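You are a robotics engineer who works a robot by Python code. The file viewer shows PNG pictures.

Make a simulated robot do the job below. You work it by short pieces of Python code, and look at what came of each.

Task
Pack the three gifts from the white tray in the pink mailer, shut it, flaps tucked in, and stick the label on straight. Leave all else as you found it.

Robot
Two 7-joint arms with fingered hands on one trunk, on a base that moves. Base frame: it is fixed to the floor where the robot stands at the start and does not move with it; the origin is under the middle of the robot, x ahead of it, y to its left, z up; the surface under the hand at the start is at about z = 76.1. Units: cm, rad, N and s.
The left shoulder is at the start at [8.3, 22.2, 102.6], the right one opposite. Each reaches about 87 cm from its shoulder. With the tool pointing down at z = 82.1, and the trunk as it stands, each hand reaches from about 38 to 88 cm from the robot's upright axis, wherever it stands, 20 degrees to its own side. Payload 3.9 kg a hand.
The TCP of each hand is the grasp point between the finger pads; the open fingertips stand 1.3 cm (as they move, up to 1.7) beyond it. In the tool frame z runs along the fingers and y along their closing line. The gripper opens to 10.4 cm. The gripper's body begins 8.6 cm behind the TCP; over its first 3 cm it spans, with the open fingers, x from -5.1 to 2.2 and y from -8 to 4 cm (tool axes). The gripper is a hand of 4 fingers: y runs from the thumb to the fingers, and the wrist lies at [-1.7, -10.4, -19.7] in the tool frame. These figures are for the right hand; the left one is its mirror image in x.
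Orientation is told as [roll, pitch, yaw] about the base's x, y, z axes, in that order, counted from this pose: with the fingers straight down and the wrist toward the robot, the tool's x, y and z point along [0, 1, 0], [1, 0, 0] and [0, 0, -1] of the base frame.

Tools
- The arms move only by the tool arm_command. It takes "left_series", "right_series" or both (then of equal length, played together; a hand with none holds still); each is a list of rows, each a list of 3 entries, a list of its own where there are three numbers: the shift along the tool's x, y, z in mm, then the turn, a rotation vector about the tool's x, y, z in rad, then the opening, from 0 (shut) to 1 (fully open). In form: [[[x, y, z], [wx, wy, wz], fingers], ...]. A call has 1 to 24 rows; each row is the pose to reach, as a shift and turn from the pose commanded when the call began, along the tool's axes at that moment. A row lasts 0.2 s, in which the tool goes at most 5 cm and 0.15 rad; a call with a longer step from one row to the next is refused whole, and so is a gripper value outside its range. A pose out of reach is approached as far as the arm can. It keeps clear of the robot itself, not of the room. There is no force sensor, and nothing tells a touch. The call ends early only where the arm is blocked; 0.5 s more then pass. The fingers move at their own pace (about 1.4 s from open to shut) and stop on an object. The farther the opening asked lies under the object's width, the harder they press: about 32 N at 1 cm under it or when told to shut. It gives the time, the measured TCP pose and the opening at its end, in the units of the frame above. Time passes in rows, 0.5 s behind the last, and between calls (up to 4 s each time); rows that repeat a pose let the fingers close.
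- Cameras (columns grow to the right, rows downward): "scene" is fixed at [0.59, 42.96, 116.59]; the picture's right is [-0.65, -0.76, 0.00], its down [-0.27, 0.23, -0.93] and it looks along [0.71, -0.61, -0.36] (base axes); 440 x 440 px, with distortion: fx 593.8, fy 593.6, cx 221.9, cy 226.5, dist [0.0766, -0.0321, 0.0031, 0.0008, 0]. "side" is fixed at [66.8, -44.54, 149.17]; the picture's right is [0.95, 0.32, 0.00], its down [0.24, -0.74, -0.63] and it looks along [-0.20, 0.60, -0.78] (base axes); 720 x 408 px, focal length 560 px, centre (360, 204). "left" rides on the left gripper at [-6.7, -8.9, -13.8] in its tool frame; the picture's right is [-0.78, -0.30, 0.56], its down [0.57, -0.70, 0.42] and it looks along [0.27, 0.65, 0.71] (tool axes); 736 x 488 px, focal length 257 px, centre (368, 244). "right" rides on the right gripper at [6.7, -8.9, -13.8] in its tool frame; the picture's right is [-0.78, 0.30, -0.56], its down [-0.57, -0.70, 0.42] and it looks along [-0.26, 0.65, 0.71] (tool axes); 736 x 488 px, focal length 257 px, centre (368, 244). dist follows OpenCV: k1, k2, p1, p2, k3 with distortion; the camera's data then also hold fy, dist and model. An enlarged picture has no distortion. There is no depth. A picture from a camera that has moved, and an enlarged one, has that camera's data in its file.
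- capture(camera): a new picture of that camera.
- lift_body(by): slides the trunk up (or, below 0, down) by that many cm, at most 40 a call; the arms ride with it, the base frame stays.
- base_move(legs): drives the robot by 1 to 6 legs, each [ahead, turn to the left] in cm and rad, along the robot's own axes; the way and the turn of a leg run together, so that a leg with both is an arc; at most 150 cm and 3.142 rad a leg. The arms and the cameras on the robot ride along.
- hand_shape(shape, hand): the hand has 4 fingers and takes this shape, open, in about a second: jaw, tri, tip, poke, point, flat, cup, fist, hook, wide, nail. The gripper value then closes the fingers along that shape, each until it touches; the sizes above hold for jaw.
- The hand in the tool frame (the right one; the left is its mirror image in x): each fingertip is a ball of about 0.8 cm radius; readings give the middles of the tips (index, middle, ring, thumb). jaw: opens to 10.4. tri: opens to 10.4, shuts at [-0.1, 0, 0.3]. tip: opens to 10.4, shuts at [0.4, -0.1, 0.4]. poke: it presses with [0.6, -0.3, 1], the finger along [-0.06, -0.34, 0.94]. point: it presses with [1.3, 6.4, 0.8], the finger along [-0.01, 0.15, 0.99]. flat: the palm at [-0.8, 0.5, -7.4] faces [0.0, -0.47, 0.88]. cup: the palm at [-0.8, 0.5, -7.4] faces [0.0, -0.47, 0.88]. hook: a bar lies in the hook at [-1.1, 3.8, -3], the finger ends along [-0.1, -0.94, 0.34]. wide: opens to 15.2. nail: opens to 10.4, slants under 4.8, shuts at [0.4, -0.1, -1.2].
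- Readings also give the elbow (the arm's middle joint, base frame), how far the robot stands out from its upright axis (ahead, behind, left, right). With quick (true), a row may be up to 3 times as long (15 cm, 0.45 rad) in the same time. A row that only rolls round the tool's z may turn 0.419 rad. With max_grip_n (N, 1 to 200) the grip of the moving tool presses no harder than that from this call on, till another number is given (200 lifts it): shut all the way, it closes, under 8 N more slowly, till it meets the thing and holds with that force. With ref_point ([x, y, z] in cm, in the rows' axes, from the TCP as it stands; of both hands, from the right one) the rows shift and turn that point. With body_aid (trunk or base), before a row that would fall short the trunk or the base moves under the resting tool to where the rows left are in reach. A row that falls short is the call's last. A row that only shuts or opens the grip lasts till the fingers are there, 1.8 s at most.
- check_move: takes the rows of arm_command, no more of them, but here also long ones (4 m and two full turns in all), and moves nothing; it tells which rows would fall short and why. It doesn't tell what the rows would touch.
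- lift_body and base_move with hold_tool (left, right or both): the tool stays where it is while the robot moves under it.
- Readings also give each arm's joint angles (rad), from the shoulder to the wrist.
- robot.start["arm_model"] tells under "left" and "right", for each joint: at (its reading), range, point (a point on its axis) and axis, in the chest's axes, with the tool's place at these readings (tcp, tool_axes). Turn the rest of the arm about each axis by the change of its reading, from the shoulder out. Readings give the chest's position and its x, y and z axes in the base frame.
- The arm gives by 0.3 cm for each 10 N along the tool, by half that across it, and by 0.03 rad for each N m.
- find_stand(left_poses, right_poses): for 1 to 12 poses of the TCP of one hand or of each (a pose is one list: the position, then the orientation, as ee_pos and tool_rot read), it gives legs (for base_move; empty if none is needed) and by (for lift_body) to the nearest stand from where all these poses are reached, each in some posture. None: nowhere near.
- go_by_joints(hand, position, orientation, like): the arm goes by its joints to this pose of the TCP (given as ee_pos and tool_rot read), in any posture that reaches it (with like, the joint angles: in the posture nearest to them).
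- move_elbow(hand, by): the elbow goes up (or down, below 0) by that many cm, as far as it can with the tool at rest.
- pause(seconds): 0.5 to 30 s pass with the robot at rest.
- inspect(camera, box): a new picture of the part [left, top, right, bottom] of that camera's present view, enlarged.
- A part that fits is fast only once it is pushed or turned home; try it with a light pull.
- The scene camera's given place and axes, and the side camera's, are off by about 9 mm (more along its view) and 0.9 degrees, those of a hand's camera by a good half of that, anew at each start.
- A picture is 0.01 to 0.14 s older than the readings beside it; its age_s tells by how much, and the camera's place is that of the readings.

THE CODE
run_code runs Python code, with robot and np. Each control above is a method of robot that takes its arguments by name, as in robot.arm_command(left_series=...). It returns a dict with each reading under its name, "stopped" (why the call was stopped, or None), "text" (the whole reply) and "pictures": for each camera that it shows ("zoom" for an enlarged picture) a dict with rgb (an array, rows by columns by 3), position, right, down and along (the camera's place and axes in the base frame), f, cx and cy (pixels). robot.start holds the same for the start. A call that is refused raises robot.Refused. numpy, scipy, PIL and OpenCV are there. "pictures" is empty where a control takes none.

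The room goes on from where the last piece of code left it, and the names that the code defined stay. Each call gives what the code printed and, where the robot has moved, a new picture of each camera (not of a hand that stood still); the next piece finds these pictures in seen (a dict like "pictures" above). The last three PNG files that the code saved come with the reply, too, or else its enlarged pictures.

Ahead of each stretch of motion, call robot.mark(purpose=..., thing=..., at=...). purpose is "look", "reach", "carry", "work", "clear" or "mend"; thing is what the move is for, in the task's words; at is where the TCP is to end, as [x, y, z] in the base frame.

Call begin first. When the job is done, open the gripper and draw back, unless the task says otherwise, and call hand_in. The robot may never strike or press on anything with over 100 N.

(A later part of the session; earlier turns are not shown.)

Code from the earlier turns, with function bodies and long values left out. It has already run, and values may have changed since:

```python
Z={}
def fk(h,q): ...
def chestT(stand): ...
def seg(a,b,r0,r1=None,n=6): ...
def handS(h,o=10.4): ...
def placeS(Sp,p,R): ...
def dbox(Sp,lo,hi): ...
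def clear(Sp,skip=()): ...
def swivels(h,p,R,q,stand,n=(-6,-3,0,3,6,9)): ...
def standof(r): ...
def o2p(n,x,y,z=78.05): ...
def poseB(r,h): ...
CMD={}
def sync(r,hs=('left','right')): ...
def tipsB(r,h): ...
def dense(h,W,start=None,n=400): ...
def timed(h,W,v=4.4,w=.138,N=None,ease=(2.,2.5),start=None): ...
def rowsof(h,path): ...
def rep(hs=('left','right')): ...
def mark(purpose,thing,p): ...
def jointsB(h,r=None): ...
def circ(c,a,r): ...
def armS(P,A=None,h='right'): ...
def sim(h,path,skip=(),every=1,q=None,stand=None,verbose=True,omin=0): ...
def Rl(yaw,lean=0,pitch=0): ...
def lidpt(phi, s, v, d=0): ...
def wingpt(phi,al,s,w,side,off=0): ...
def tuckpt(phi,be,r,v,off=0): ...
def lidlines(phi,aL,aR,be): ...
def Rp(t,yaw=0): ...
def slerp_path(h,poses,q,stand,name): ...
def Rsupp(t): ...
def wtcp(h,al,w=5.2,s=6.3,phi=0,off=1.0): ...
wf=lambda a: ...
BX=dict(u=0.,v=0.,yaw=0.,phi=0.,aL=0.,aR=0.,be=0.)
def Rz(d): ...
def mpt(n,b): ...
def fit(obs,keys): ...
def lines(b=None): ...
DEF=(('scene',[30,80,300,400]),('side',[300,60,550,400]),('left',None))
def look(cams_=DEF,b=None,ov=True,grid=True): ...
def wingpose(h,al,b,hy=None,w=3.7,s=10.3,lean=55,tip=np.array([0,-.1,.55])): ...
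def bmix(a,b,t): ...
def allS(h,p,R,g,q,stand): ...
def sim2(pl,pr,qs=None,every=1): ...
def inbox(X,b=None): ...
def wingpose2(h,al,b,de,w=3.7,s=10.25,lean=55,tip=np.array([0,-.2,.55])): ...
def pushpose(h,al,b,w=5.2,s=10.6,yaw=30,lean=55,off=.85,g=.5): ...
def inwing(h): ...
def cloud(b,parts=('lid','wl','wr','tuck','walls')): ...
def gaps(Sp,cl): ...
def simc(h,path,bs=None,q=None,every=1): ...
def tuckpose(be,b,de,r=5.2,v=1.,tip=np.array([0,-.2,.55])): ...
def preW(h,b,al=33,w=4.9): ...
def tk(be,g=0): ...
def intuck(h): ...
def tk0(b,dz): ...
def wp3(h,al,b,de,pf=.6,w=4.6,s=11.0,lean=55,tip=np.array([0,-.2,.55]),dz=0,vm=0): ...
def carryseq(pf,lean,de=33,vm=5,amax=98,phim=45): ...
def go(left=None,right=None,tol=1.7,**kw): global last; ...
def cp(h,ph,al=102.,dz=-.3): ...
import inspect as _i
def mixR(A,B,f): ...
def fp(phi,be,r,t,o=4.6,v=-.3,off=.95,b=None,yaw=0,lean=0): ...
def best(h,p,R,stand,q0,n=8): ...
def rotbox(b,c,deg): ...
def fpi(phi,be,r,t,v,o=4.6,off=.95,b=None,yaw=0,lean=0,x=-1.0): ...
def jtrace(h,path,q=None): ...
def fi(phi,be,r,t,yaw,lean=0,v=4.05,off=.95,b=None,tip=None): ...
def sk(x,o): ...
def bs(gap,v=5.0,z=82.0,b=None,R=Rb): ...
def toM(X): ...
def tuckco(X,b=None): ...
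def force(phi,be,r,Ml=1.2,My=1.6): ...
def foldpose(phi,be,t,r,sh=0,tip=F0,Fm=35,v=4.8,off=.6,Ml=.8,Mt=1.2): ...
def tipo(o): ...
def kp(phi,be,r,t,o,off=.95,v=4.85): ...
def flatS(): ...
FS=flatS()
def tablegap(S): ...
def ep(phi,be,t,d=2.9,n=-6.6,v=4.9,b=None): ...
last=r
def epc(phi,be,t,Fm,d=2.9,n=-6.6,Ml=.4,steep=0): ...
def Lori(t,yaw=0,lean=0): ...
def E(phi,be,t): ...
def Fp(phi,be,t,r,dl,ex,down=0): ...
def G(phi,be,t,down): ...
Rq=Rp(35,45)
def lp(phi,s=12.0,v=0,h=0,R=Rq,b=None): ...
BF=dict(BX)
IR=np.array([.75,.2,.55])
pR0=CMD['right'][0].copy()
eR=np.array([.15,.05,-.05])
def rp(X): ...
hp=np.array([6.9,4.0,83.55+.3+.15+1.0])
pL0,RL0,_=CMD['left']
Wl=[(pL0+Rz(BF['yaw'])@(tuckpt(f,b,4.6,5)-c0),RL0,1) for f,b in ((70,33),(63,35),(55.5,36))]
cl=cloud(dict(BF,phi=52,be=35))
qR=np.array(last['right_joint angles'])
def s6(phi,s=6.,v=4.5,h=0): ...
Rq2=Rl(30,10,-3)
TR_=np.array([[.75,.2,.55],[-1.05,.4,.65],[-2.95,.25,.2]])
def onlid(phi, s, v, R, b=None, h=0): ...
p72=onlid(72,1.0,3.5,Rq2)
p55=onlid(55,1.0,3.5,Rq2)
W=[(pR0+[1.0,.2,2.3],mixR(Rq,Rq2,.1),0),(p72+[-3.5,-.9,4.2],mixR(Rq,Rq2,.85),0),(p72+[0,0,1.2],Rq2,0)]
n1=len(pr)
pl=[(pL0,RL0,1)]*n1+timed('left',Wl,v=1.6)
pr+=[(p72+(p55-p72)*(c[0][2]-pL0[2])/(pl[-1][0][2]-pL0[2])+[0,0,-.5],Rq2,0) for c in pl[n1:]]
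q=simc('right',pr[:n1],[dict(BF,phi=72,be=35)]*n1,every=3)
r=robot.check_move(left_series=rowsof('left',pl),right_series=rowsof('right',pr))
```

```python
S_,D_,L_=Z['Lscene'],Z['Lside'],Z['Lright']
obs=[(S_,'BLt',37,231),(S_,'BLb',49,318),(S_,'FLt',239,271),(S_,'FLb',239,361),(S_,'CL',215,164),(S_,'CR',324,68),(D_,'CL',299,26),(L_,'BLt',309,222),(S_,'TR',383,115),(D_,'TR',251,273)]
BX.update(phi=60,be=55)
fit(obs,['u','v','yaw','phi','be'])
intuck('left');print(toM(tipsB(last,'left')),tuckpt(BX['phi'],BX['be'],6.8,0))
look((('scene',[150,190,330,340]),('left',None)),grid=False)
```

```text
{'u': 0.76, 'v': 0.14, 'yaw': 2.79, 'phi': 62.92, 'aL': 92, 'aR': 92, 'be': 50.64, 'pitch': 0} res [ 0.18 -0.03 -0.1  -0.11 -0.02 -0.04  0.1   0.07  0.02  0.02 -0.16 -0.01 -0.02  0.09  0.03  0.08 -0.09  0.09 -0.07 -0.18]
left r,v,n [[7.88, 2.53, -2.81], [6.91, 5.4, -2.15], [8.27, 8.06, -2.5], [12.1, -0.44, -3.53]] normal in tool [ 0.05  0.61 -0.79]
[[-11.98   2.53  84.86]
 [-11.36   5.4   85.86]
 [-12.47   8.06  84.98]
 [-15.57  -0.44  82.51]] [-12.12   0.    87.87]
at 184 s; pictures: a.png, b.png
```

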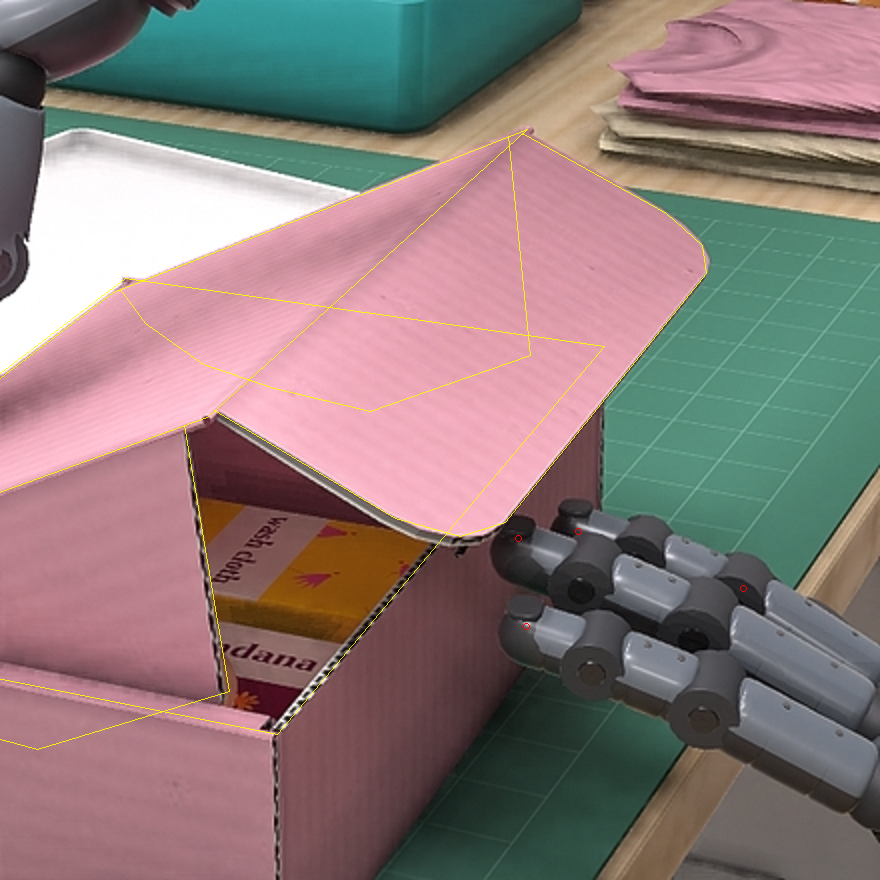

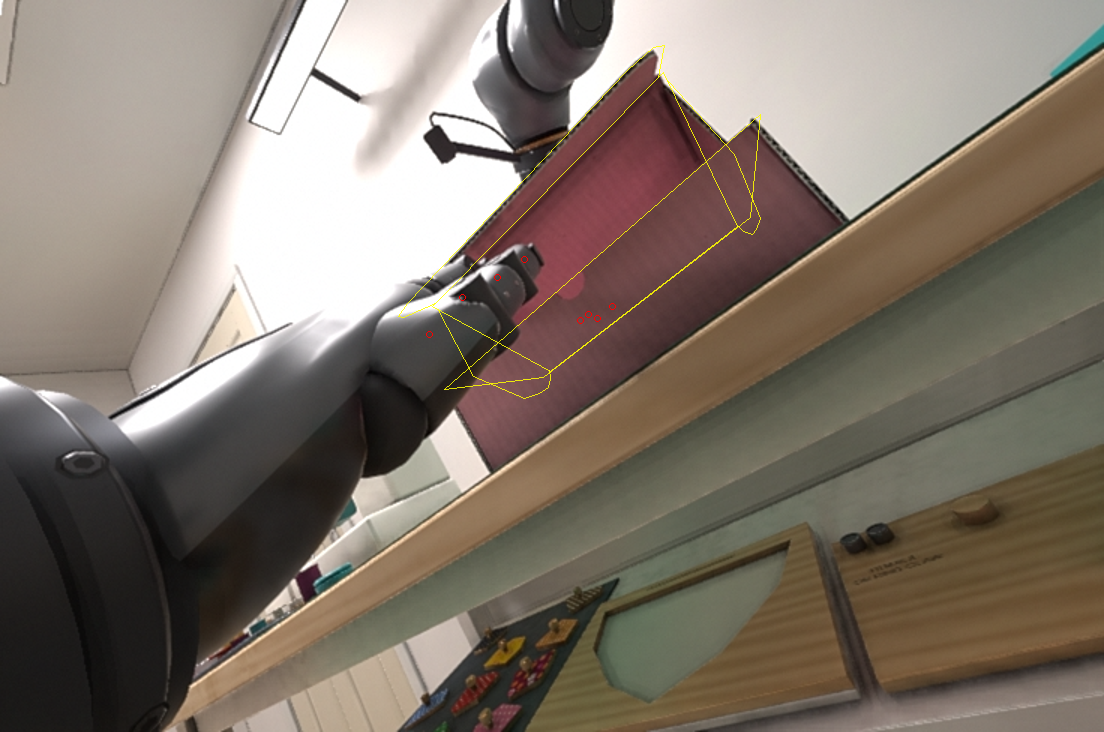

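```python
BF=dict(BX);eu=Rz(BF['yaw'])[:,0];ev=Rz(BF['yaw'])[:,1]
def Lori(t,yaw=0,lean=0): return Rz(BF['yaw'])@Rl(yaw,lean,-t)
PMu=np.array([1.1,10.55,-1.75]);eL=np.array([.12,.07,-.33])
def Lm(u,z,R,v=5.4): return inbox([u,v,z],BF)-R@PMu-eL
pL0,RL0,_=CMD['left'];Rn=Lori(60,0,-.5)
print(toM(pL0+eL+RL0@PMu))
W=[(Lm(-10.4,87.0,mixR(RL0,Rn,.4)),mixR(RL0,Rn,.4),1),(Lm(-9.9,90.8,Rn),Rn,1)]
a=timed('left',W,v=1.7,ease=(1.5,1.5))
W2=[(Lm(-11.8,89.6,Rn),Rn,1),(Lm(-13.3,90.6,Rn),Rn,1),(Lm(-12.8,92.8,Rn),Rn,1),(Lm(-10.3,93.8,Rn),Rn,1)]
b_=timed('left',W2,v=2.0,ease=(1.5,2),start=a[-1]);pl=a+b_
pR0=CMD['right'][0].copy()
pr=[(pR0+[0,0,.28*np.clip((c[0][2]-a[1][0][2])/(a[-1][0][2]-a[1][0][2]),0,1)],Rq2,0) for c in a]
pr+=[(pr[-1][0]+[0,0,min(.3,.1*(k+1))],Rq2,0) for k in range(len(b_))]
print(len(a),len(b_))
for c in pl[len(a):]:
    S=placeS(FS,c[0]+eL,c[1]);print(c[0],gaps(S,cloud(dict(BF,phi=55.5,be=49),('tuck','walls'))))
_=sim2(pl,pr,every=20)
r=robot.check_move(left_series=rowsof('left',pl),right_series=rowsof('right',pr));print(r['text'][:60])
```

```text
[-11.21   5.45  85.46]
5 7
[-13.6    3.67  80.68] {'tuck': 0.0, 'walls': 5.8}
[-15.11   3.59  79.92] {'tuck': 0.4, 'walls': 5.8}
[-16.57   3.52  80.76] {'tuck': 0.6, 'walls': 7.3}
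[-16.37   3.53  82.47] {'tuck': 0.8, 'walls': 8.6}
[-15.31   3.58  83.74] {'tuck': 1.4, 'walls': 9.3}
[-14.06   3.64  84.09] {'tuck': 1.2, 'walls': 9.2}
[-13.62   3.66  84.12] {'tuck': 1.0, 'walls': 9.0}
0 gap 15.3 [-11.   3.  81.] | L e0.0 [-0.35  0.69 -0.89  1.71 -2.01 -1.08  2.4 ] [-57.  22.  95.] | R e0.0 [ 1.64  0.61 -1.99  1.75  0.59 -0.62  1.92] [ -6. -35. 122.]
11 gap 10.1 [-10.   3.  89.] | L e0.0 [-0.4   0.9  -0.83  2.03 -1.9  -0.93  2.32] [-58.  26.  99.] | R e0.0 [ 1.65  0.62 -1.99  1.76  0.6  -0.62  1.92] [ -6. -35. 122.]
every row is in reach
left fingertips at the last pose, as n
at 184 s; pictures: scene, side
```

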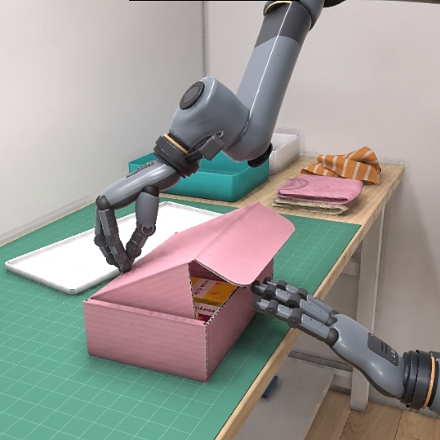

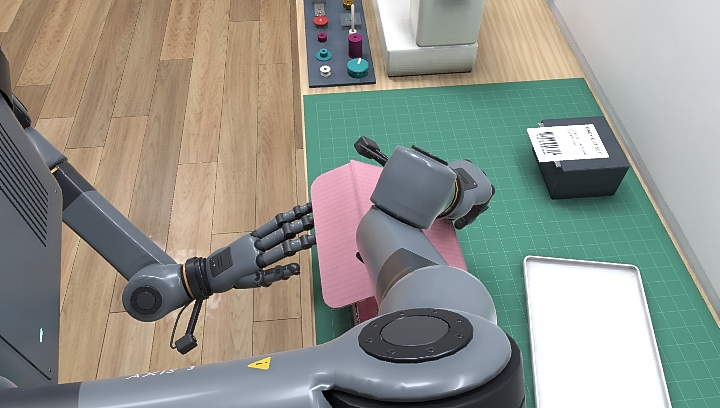

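```python
W2=[(Lm(-11.9,89.3,Rn),Rn,1),(Lm(-13.8,90.2,Rn),Rn,1),(Lm(-13.3,93.0,Rn),Rn,1),(Lm(-10.3,94.0,Rn),Rn,1)]
b_=timed('left',W2,v=2.0,ease=(1.5,2),start=a[-1]);pl=a+b_
pr=pr[:len(a)]
ph=onlid(54,4.6,3.8,Rq2,h=.8);print(ph,pr[-1][0])
pr+=timed('right',[(pr[-1][0]+[0,0,1.5],Rq2,0),(ph+[.5,0,.3],Rq2,0),(ph,Rq2,0)],N=len(b_),start=pr[-1])
mark('mend','lid and front flap of the mailer: lift them to refold',pl[-1][0])
go(left=pl,right=pr)
BX.update(phi=55.5,be=49)
look((('scene',[60,170,330,400]),('side',[275,135,495,375]),('right',None)),grid=True)
```

```text
[ 5.02  4.73 88.9 ] [ 6.84  4.58 85.58]
t 187.3 left tcp [-13.4    3.73  84.06] err [ 0.22  0.07 -0.26] [0.31 0.03 0.21] open 9.61 q [-0.386, 0.913, -0.836, 2.044, -1.88, -0.937, 2.293] elbow [-58.    26.74  98.41]
  tipsT [[-1.67, 9.5, -2.43], [1.09, 10.47, -1.85], [3.88, 9.7, -2.33], [-4.18, 5.55, -4.72]] 
  tipsB [[-10.68, 2.17, 93.5], [-9.82, 4.97, 94.05], [-10.74, 7.72, 93.63], [-14.52, -0.51, 91.22]]
t 187.3 right tcp [ 5.14  4.71 88.8 ] err [ 0.11 -0.01 -0.1 ] [ 0.13  0.17 -0.14] open 0.0 q [1.737, 0.658, -1.984, 1.861, 0.668, -0.658, 1.92] elbow [ -6.58 -35.64 124.76]
  tipsT [[0.68, 0.24, 0.27], [-1.1, 0.69, 0.56], [-2.91, 0.41, 0.09], [-0.39, 0.12, -0.04]] 
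  tipsB [[4.99, 5.46, 88.67], [6.26, 4.22, 88.09], [6.94, 2.46, 88.22], [5.44, 4.44, 88.78]]
  stand [-47.99 -15.68   0.2  116.61]
at 189 s; pictures: scene, right, left, side, a.png, b.png, c.png
```

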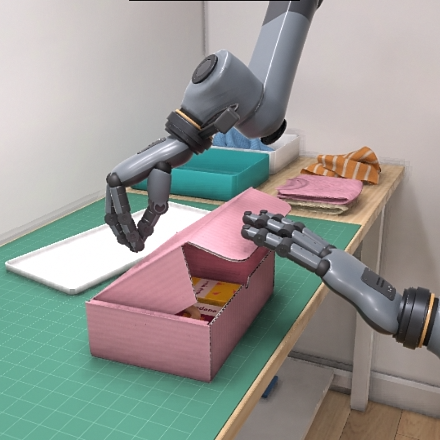

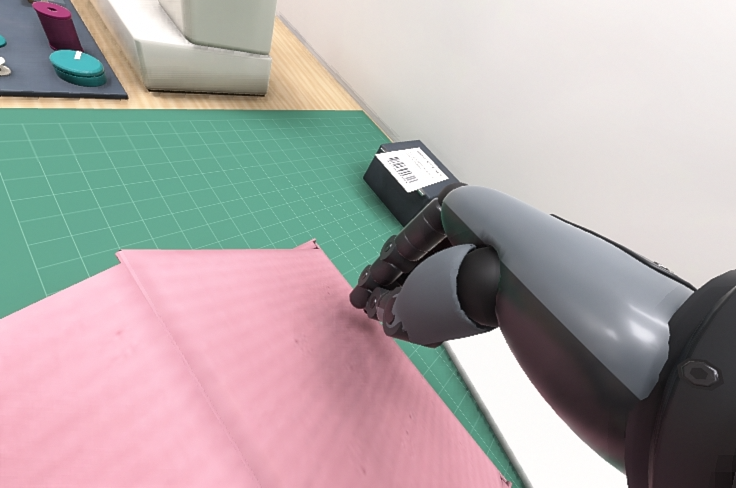

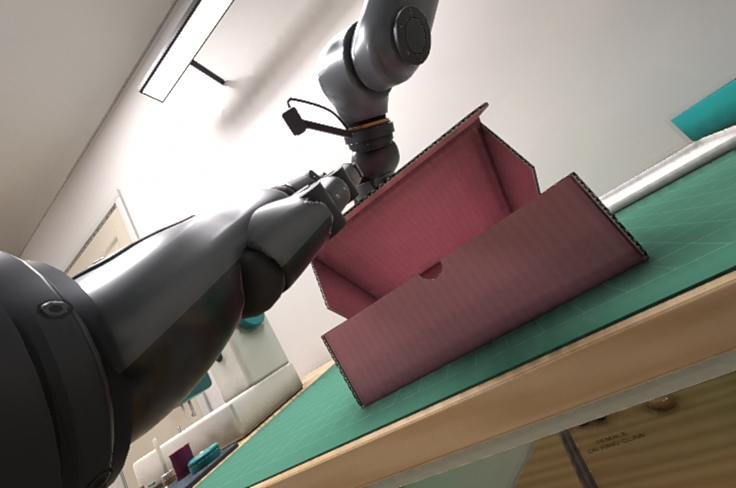

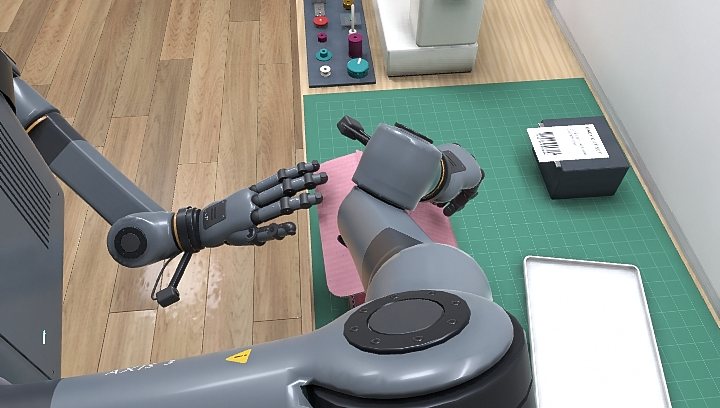

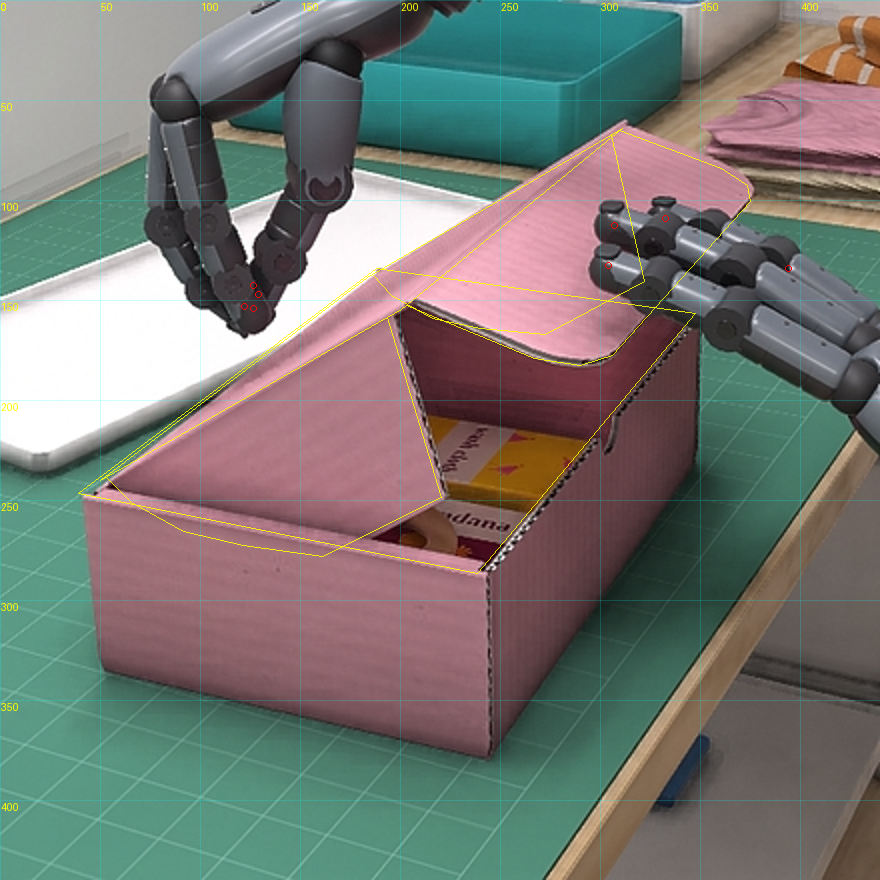

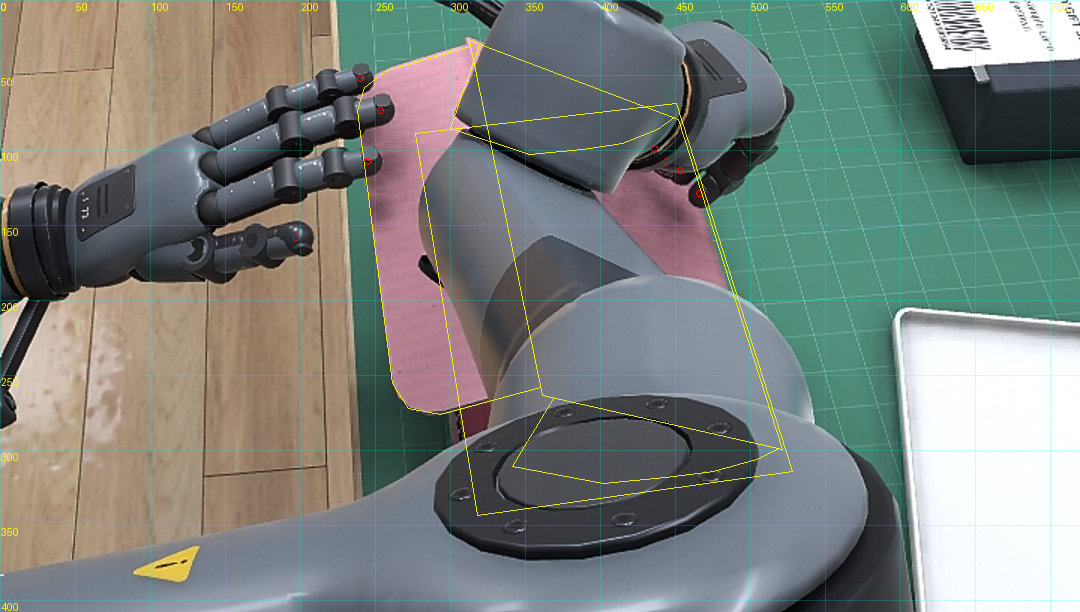

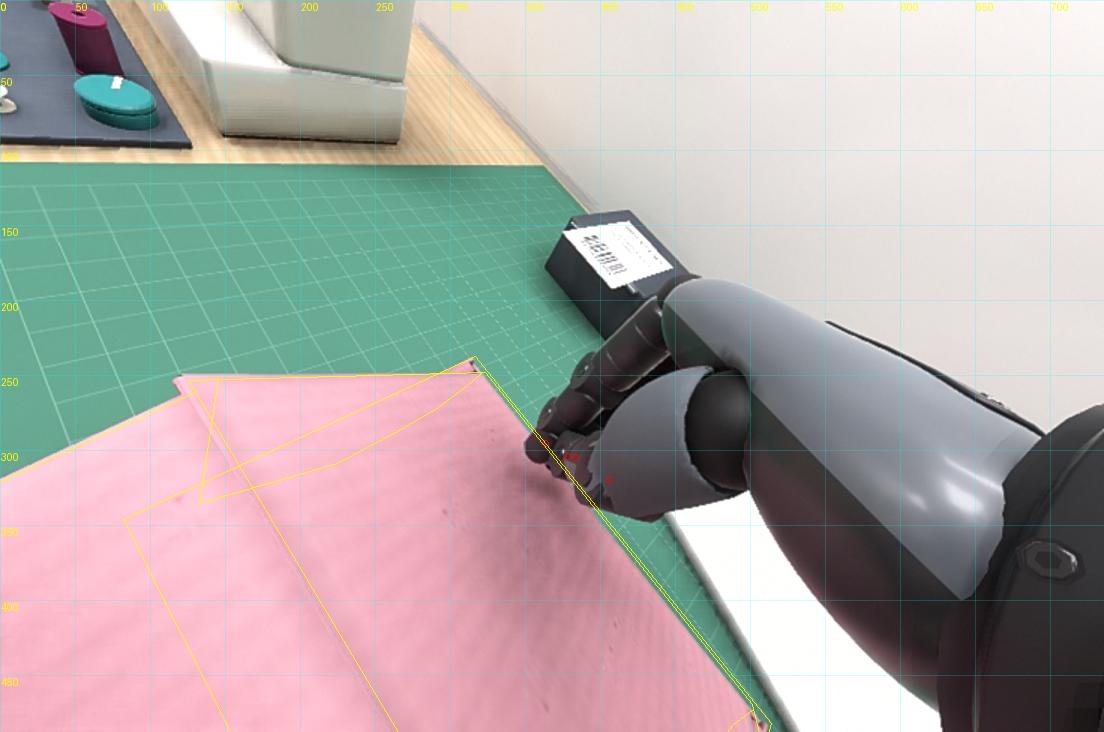

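```python
S_,D_,L_=Z['Lscene'],Z['Lside'],Z['Lright']
obs=[(S_,'BLt',42,248),(S_,'BLb',51,335),(S_,'FLt',245,287),(S_,'FLb',245,379),(S_,'CL',203,152),(S_,'CR',312,61),(S_,'WL',224,248),(D_,'CL',312,25),(L_,'BLt',315,240),(L_,'CL',119,251),(S_,'TR',376,95),(D_,'TR',262,256)]
fit(obs,['u','v','yaw','phi','be'])
BF=dict(BX);eu=Rz(BF['yaw'])[:,0];Rn=Lori(60,0,-.5)
def Lf(phi,be,r,c,t=60,v=5.2):
    R=Lori(t,0,-.5);th=np.radians(phi+be);nT=Rz(BF['yaw'])@np.array([np.cos(th),0,np.sin(th)])
    return inbox(tuckpt(phi,be,r,v,1.05),BF)-R@PMu-eL-nT*c,R,1
f0=BF['phi']
K=[(f0,BF['be'],4.55,-.3),(f0,62,4.45,.15),(f0+.3,75,4.25,.35),(f0+.6,88,4.1,.55),(f0+.8,99,3.95,.7),(f0+1,108,3.8,.8)]
W=[Lf(*k) for k in K]
for w,k in zip(W,K):
    S=placeS(FS,w[0]+eL,w[1]);print(w[0],gaps(S,cloud(dict(BF,phi=k[0],be=k[1]),('tuck','walls'))),'table %.1f'%tablegap(S))
pl=timed('left',W,v=1.1);print(len(pl))
pc=onlid(f0,4.6,3.8,Rq2,h=-.1);print(pc)
pr=timed('right',[(pc,Rq2,0)],N=3);pr+=[(pc-eu*.25*(k+1)/(len(pl)-3),Rq2,0) for k in range(len(pl)-3)]
r=robot.check_move(left_series=rowsof('left',pl),right_series=rowsof('right',pr));print(r['text'][:60])
if 'fall short' not in r['text']:
    mark('work','front flap of the mailer: fold it',pl[-1][0])
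    go(left=pl,right=pr)
    BX.update(phi=f0+1,be=108)
    look((('scene',[60,170,330,400]),('side',[275,135,495,375]),('left',None)),grid=True)
```

```text
{'u': 0.53, 'v': 0.1, 'yaw': 3.21, 'phi': 54.39, 'aL': 92, 'aR': 92, 'be': 48.97, 'pitch': 0} res [ 0.06 -0.01  0.   -0.08 -0.09  0.    0.   -0.02  0.   -0.03 -0.05  0.03  0.   -0.16 -0.03  0.08 -0.09 -0.11  0.02  0.08  0.02  0.08 -0.03 -0.12]
[-12.99   3.37  83.13] {'tuck': -0.4, 'walls': 7.7} table 10.7
[-12.64   3.39  81.7 ] {'tuck': -0.5, 'walls': 6.3} table 9.2
[-12.02   3.42  80.63] {'tuck': -0.8, 'walls': 5.1} table 8.0
[-11.22   3.47  79.76] {'tuck': -0.9, 'walls': 4.0} table 6.9
[-10.42   3.51  79.29] {'tuck': -0.9, 'walls': 3.2} table 6.1
[-9.74  3.55 79.08] {'tuck': -0.9, 'walls': 2.6} table 5.5
9
[ 4.2   4.69 88.14]
every row is in reach
left fingertips at the last pose, as n
t 193.0 left tcp [-9.6   3.55 78.98] err [ 0.14  0.   -0.1 ] [ 0.1  -0.44 -0.21] open 9.61 q [-0.246, 0.785, -0.874, 1.801, -1.923, -0.941, 2.393] elbow [-54.64  24.62  95.3 ]
  tipsT [[-1.61, 9.54, -2.34], [1.1, 10.76, -2.07], [3.88, 9.7, -2.33], [-4.18, 5.55, -4.72]] 
  tipsB [[-6.86, 2.09, 88.44], [-6.15, 4.84, 89.36], [-7.02, 7.58, 88.56], [-10.78, -0.67, 86.15]]
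t 193.0 right tcp [ 4.21  4.63 88.21] err [ 0.25 -0.05  0.07] [ 0.13  0.17 -0.14] open 0.0 q [1.716, 0.656, -1.979, 1.88, 0.632, -0.684, 1.944] elbow [ -6.15 -35.62 123.77]
  tipsT [[0.77, 0.1, 0.28], [-1.1, 0.69, 0.56], [-2.93, 0.04, 0.05], [-0.39, 0.23, -0.02]] 
  tipsB [[3.9, 5.39, 88.08], [5.33, 4.14, 87.5], [5.7, 2.17, 87.64], [4.6, 4.41, 88.17]]
  stand [-48.04 -15.7    0.2  116.61]
at 194 s; pictures: scene, right, left, side, a.png, b.png, c.png
```

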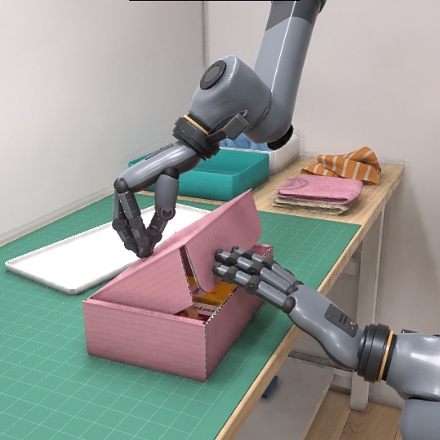

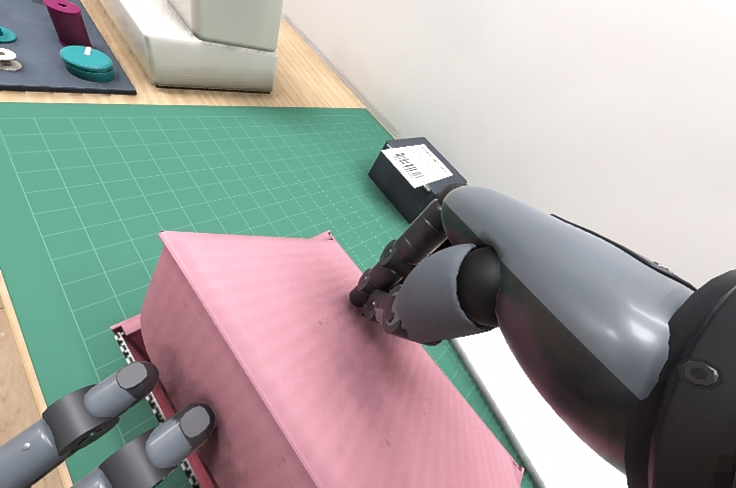

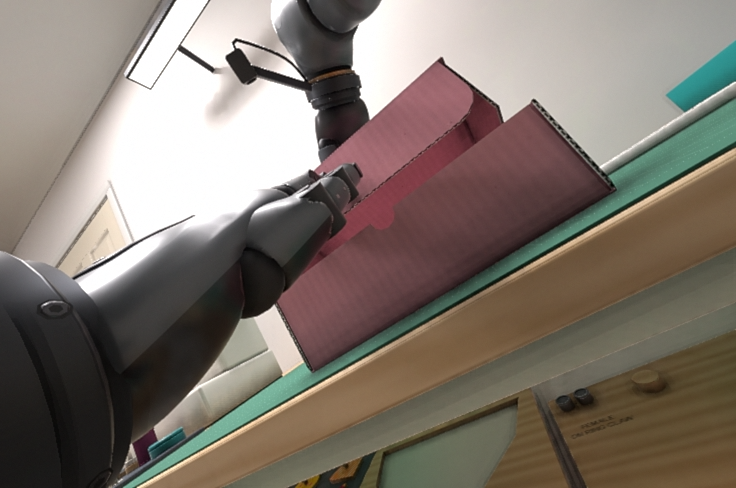

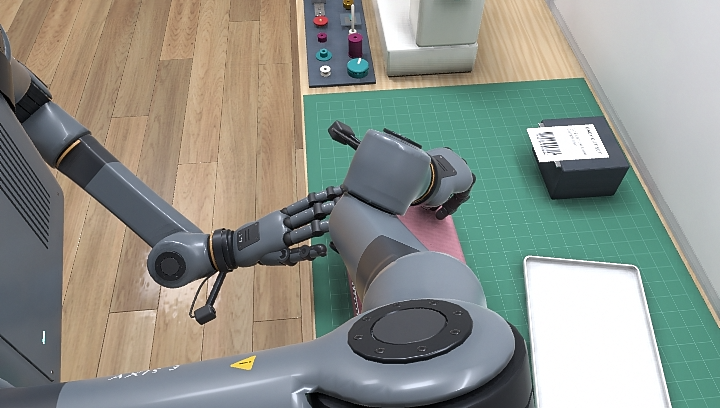

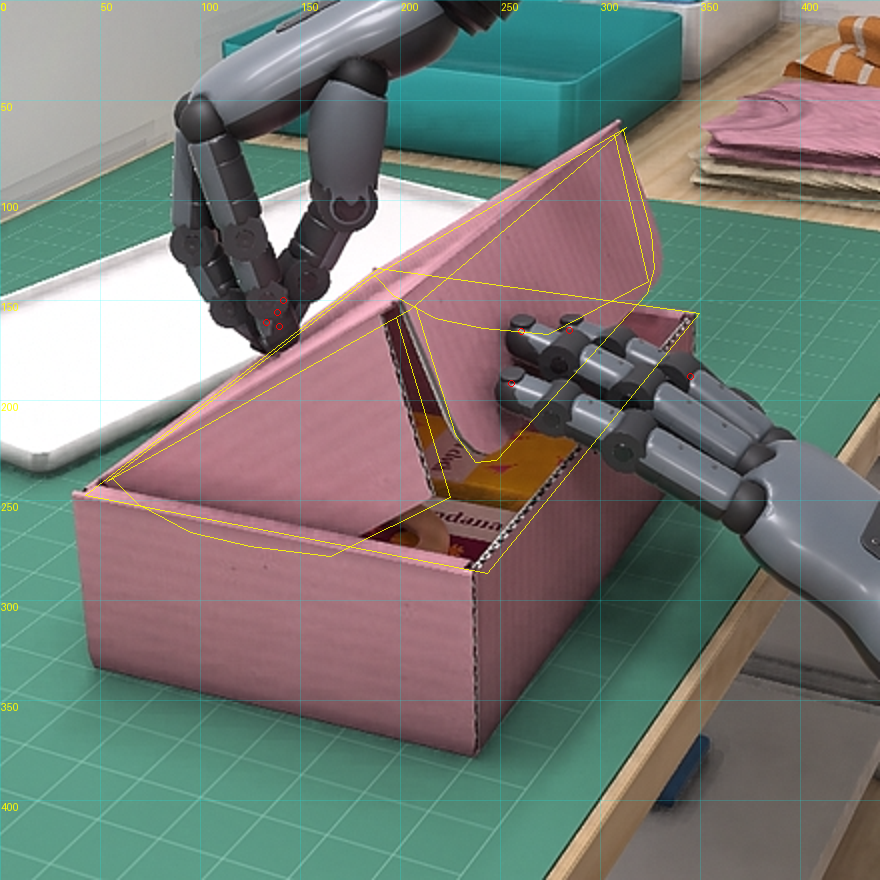

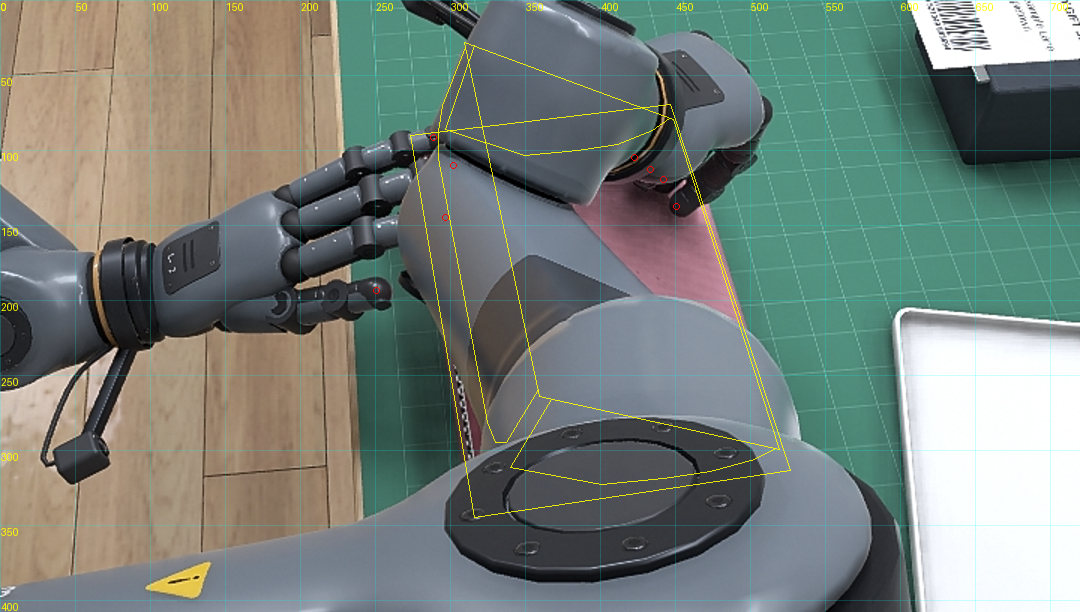

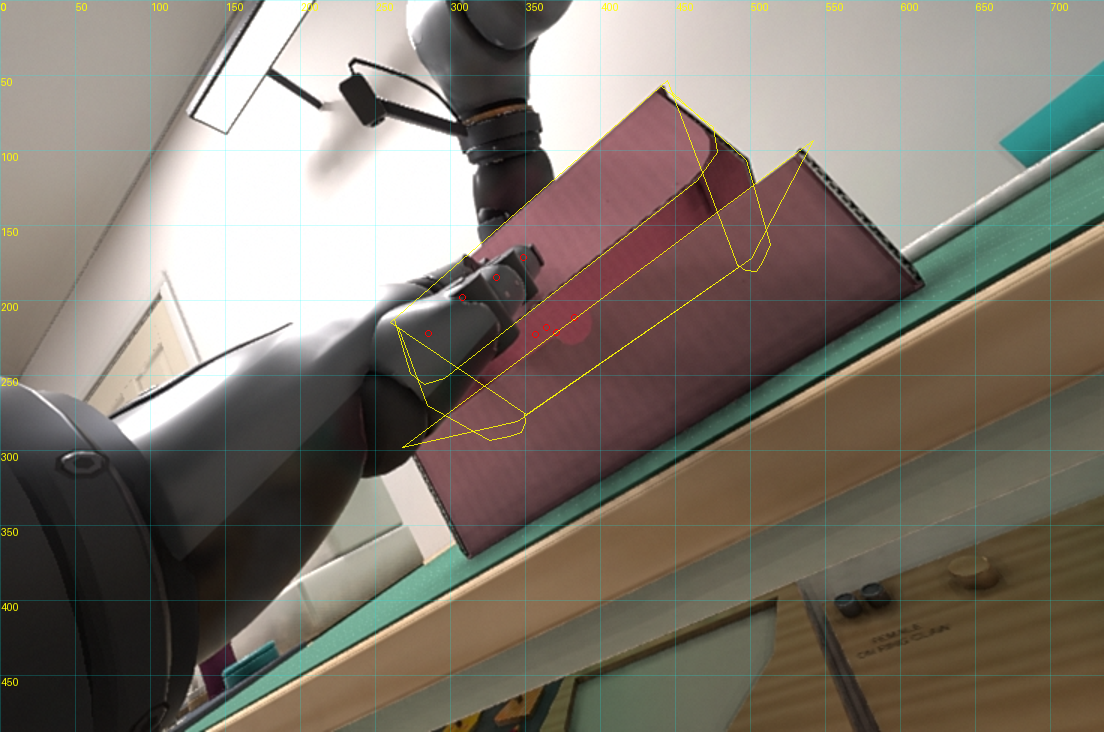

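```python
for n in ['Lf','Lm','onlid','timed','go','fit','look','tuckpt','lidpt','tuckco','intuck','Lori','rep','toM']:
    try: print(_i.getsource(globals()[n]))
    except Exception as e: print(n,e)
print(BX,BF)
rep('left'); rep('right')
```

```text
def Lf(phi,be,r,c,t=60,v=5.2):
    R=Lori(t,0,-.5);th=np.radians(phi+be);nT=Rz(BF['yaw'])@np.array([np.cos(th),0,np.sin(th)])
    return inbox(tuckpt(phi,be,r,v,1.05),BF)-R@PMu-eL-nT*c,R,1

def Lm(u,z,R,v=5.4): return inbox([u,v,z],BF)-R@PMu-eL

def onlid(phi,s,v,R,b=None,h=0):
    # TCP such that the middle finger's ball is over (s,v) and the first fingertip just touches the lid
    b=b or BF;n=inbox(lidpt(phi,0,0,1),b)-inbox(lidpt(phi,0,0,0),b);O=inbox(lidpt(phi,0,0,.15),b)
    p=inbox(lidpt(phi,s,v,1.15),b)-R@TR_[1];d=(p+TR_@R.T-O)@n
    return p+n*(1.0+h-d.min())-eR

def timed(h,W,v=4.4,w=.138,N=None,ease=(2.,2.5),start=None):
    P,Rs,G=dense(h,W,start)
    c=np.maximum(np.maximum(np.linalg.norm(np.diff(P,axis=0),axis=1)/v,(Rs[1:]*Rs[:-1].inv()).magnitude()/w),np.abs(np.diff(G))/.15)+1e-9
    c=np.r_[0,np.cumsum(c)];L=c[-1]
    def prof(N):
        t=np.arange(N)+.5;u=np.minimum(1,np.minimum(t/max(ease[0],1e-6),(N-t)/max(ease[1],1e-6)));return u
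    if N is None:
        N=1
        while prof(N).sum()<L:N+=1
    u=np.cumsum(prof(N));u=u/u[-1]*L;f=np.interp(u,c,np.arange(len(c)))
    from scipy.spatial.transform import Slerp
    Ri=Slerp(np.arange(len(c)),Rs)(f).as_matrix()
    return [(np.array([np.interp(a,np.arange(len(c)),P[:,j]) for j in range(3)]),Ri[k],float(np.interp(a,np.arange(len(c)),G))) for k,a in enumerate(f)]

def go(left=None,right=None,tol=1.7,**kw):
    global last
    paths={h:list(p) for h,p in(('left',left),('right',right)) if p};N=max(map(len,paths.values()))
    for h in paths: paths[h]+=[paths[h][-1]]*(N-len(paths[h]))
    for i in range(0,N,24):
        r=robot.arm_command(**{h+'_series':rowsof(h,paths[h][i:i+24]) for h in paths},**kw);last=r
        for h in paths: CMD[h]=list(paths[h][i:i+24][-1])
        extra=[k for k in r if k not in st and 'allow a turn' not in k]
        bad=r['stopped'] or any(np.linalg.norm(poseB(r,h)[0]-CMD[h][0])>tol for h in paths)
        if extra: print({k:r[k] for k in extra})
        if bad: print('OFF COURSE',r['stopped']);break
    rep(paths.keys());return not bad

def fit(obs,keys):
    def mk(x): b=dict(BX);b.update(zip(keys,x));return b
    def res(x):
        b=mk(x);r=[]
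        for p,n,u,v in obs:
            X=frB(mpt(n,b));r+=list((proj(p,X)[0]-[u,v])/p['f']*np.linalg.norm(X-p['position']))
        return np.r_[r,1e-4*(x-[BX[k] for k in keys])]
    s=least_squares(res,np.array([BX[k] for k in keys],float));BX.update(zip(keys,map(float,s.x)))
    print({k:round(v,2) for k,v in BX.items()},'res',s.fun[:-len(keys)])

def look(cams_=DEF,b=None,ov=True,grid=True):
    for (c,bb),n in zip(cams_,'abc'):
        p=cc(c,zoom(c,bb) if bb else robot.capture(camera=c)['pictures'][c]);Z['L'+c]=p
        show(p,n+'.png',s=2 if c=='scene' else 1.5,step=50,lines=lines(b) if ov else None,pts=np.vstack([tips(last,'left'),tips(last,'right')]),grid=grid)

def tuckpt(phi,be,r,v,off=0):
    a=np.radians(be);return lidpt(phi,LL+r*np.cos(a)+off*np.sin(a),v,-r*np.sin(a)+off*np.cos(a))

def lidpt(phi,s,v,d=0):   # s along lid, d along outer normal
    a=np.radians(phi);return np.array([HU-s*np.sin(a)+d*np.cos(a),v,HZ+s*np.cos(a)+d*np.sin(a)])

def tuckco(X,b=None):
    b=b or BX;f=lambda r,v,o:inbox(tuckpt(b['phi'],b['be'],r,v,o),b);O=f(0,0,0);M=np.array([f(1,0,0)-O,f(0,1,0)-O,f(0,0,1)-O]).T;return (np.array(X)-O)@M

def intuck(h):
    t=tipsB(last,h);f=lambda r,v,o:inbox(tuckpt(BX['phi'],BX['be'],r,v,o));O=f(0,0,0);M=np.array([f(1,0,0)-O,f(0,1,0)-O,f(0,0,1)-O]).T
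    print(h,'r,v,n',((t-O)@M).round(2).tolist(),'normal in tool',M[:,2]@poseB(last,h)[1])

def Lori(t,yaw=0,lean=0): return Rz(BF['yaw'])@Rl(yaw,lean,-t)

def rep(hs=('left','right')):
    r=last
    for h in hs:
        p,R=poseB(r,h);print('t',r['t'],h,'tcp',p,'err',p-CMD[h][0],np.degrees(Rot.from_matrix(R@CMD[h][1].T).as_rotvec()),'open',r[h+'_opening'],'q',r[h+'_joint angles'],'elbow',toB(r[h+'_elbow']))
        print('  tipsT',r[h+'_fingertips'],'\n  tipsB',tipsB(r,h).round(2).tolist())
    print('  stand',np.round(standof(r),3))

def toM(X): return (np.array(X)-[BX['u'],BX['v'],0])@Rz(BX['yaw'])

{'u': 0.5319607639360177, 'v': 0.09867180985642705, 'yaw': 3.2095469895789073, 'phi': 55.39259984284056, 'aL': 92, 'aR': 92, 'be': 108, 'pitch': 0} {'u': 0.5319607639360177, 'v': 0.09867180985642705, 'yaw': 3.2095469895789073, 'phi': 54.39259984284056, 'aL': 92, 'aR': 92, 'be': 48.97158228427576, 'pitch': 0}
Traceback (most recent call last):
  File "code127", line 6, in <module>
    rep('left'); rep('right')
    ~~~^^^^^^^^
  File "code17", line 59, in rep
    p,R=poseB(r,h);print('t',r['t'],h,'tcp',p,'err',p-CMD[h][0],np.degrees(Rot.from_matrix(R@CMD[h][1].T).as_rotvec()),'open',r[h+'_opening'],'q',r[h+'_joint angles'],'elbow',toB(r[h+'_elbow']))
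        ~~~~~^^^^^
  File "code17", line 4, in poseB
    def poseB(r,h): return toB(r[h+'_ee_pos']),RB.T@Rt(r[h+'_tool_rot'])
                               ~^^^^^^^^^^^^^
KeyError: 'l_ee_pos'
at 194 s; pictures: none, as the robot has not moved
```

```python
rep()
print(DEF)
obs=[(Z['Lscene'],n,*p) for n,p in dict(BLt=(36,247),BLb=(46,333),FLt=(237,286),FLb=(238,378),CL=(197,151),CR=(309,60),WL=(218,249),TR=(331,137)).items()]+[(Z['Lleft'],'FRt',534,98),(Z['Lleft'],'CR',442,57)]
try: fit(obs,['u','v','yaw','phi','be'])
except Exception as e: print(e)
look()
```

```text
t 193.0 left tcp [-9.6   3.55 78.98] err [ 0.14  0.   -0.1 ] [ 0.1  -0.44 -0.21] open 9.61 q [-0.246, 0.785, -0.874, 1.801, -1.923, -0.941, 2.393] elbow [-54.64  24.62  95.3 ]
  tipsT [[-1.61, 9.54, -2.34], [1.1, 10.76, -2.07], [3.88, 9.7, -2.33], [-4.18, 5.55, -4.72]] 
  tipsB [[-6.86, 2.09, 88.44], [-6.15, 4.84, 89.36], [-7.02, 7.58, 88.56], [-10.78, -0.67, 86.15]]
t 193.0 right tcp [ 4.21  4.63 88.21] err [ 0.25 -0.05  0.07] [ 0.13  0.17 -0.14] open 0.0 q [1.716, 0.656, -1.979, 1.88, 0.632, -0.684, 1.944] elbow [ -6.15 -35.62 123.77]
  tipsT [[0.77, 0.1, 0.28], [-1.1, 0.69, 0.56], [-2.93, 0.04, 0.05], [-0.39, 0.23, -0.02]] 
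  tipsB [[3.9, 5.39, 88.08], [5.33, 4.14, 87.5], [5.7, 2.17, 87.64], [4.6, 4.41, 88.17]]
  stand [-48.04 -15.7    0.2  116.61]
(('scene', [30, 80, 300, 400]), ('side', [300, 60, 550, 400]), ('left', None))
{'u': 0.85, 'v': 0.29, 'yaw': 2.8, 'phi': 54.18, 'aL': 92, 'aR': 92, 'be': 97.41, 'pitch': 0} res [ 0.08  0.04 -0.04  0.06 -0.02  0.1   0.02  0.09 -0.08  0.   -0.12  0.1  -0.05 -0.25  0.11  0.27  0.3   0.08 -0.08  0.03]
at 198 s; pictures: a.png, b.png, c.png
```

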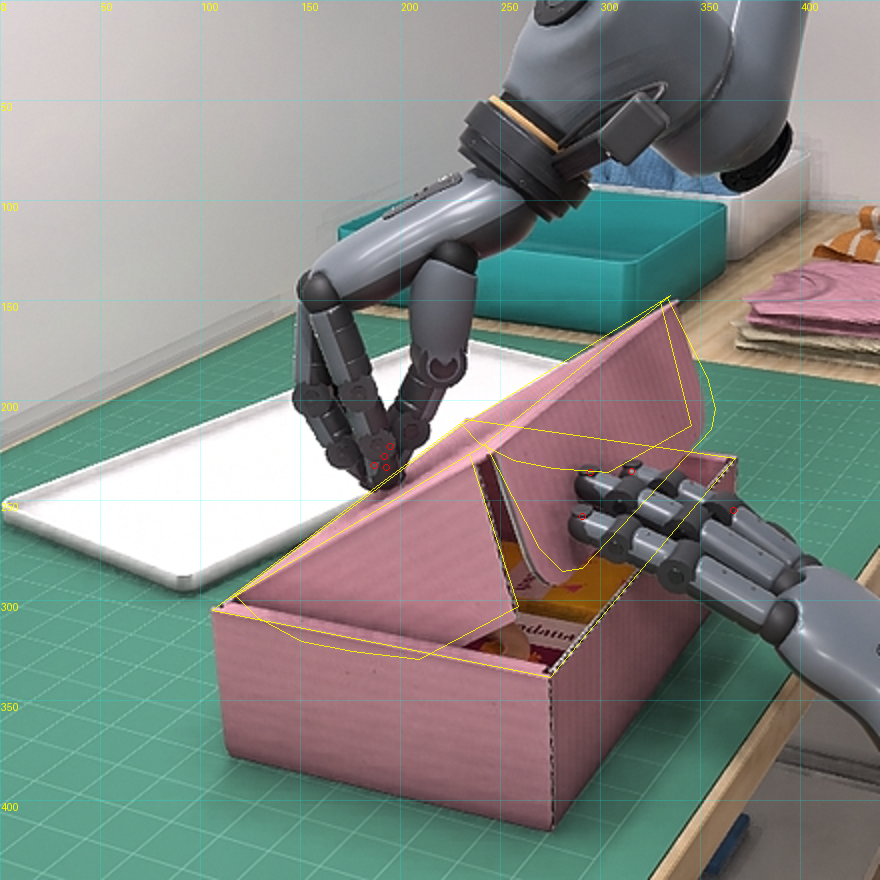

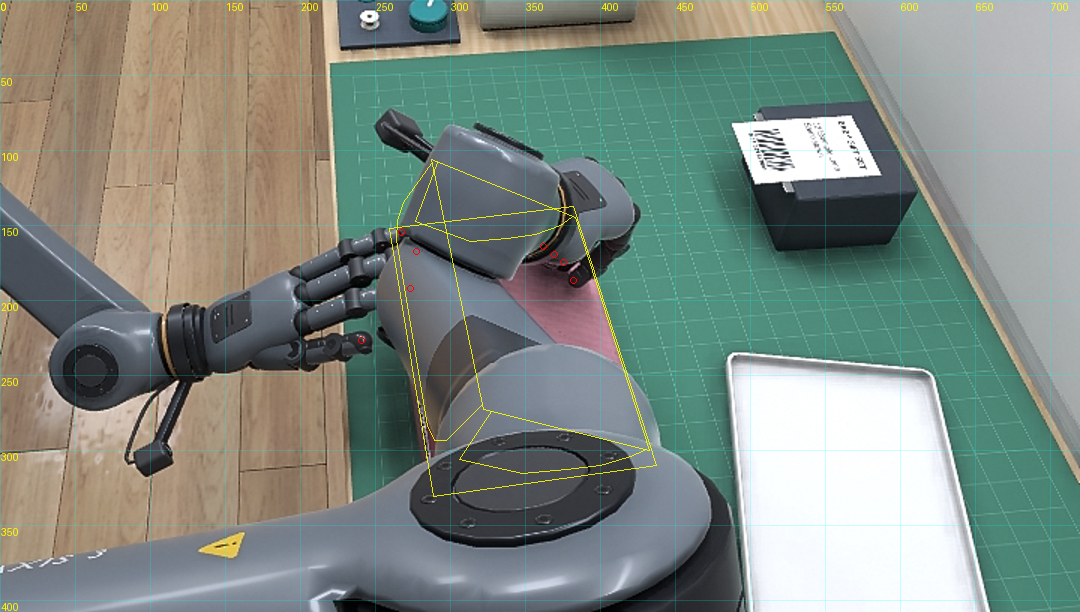

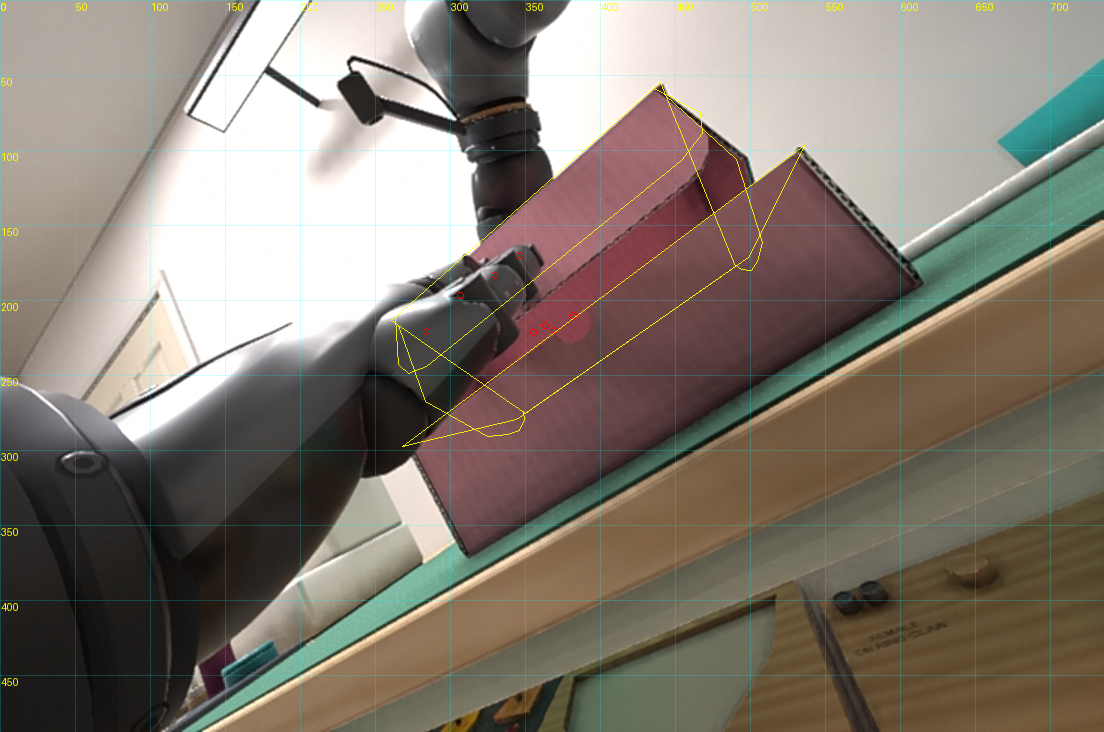

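```python
BX['be']=105
look((('scene',[150,170,260,280]),('scene',[190,120,290,220]),('left',[400,30,560,170])))
```

```text
at 201 s; pictures: a.png, b.png, c.png
```

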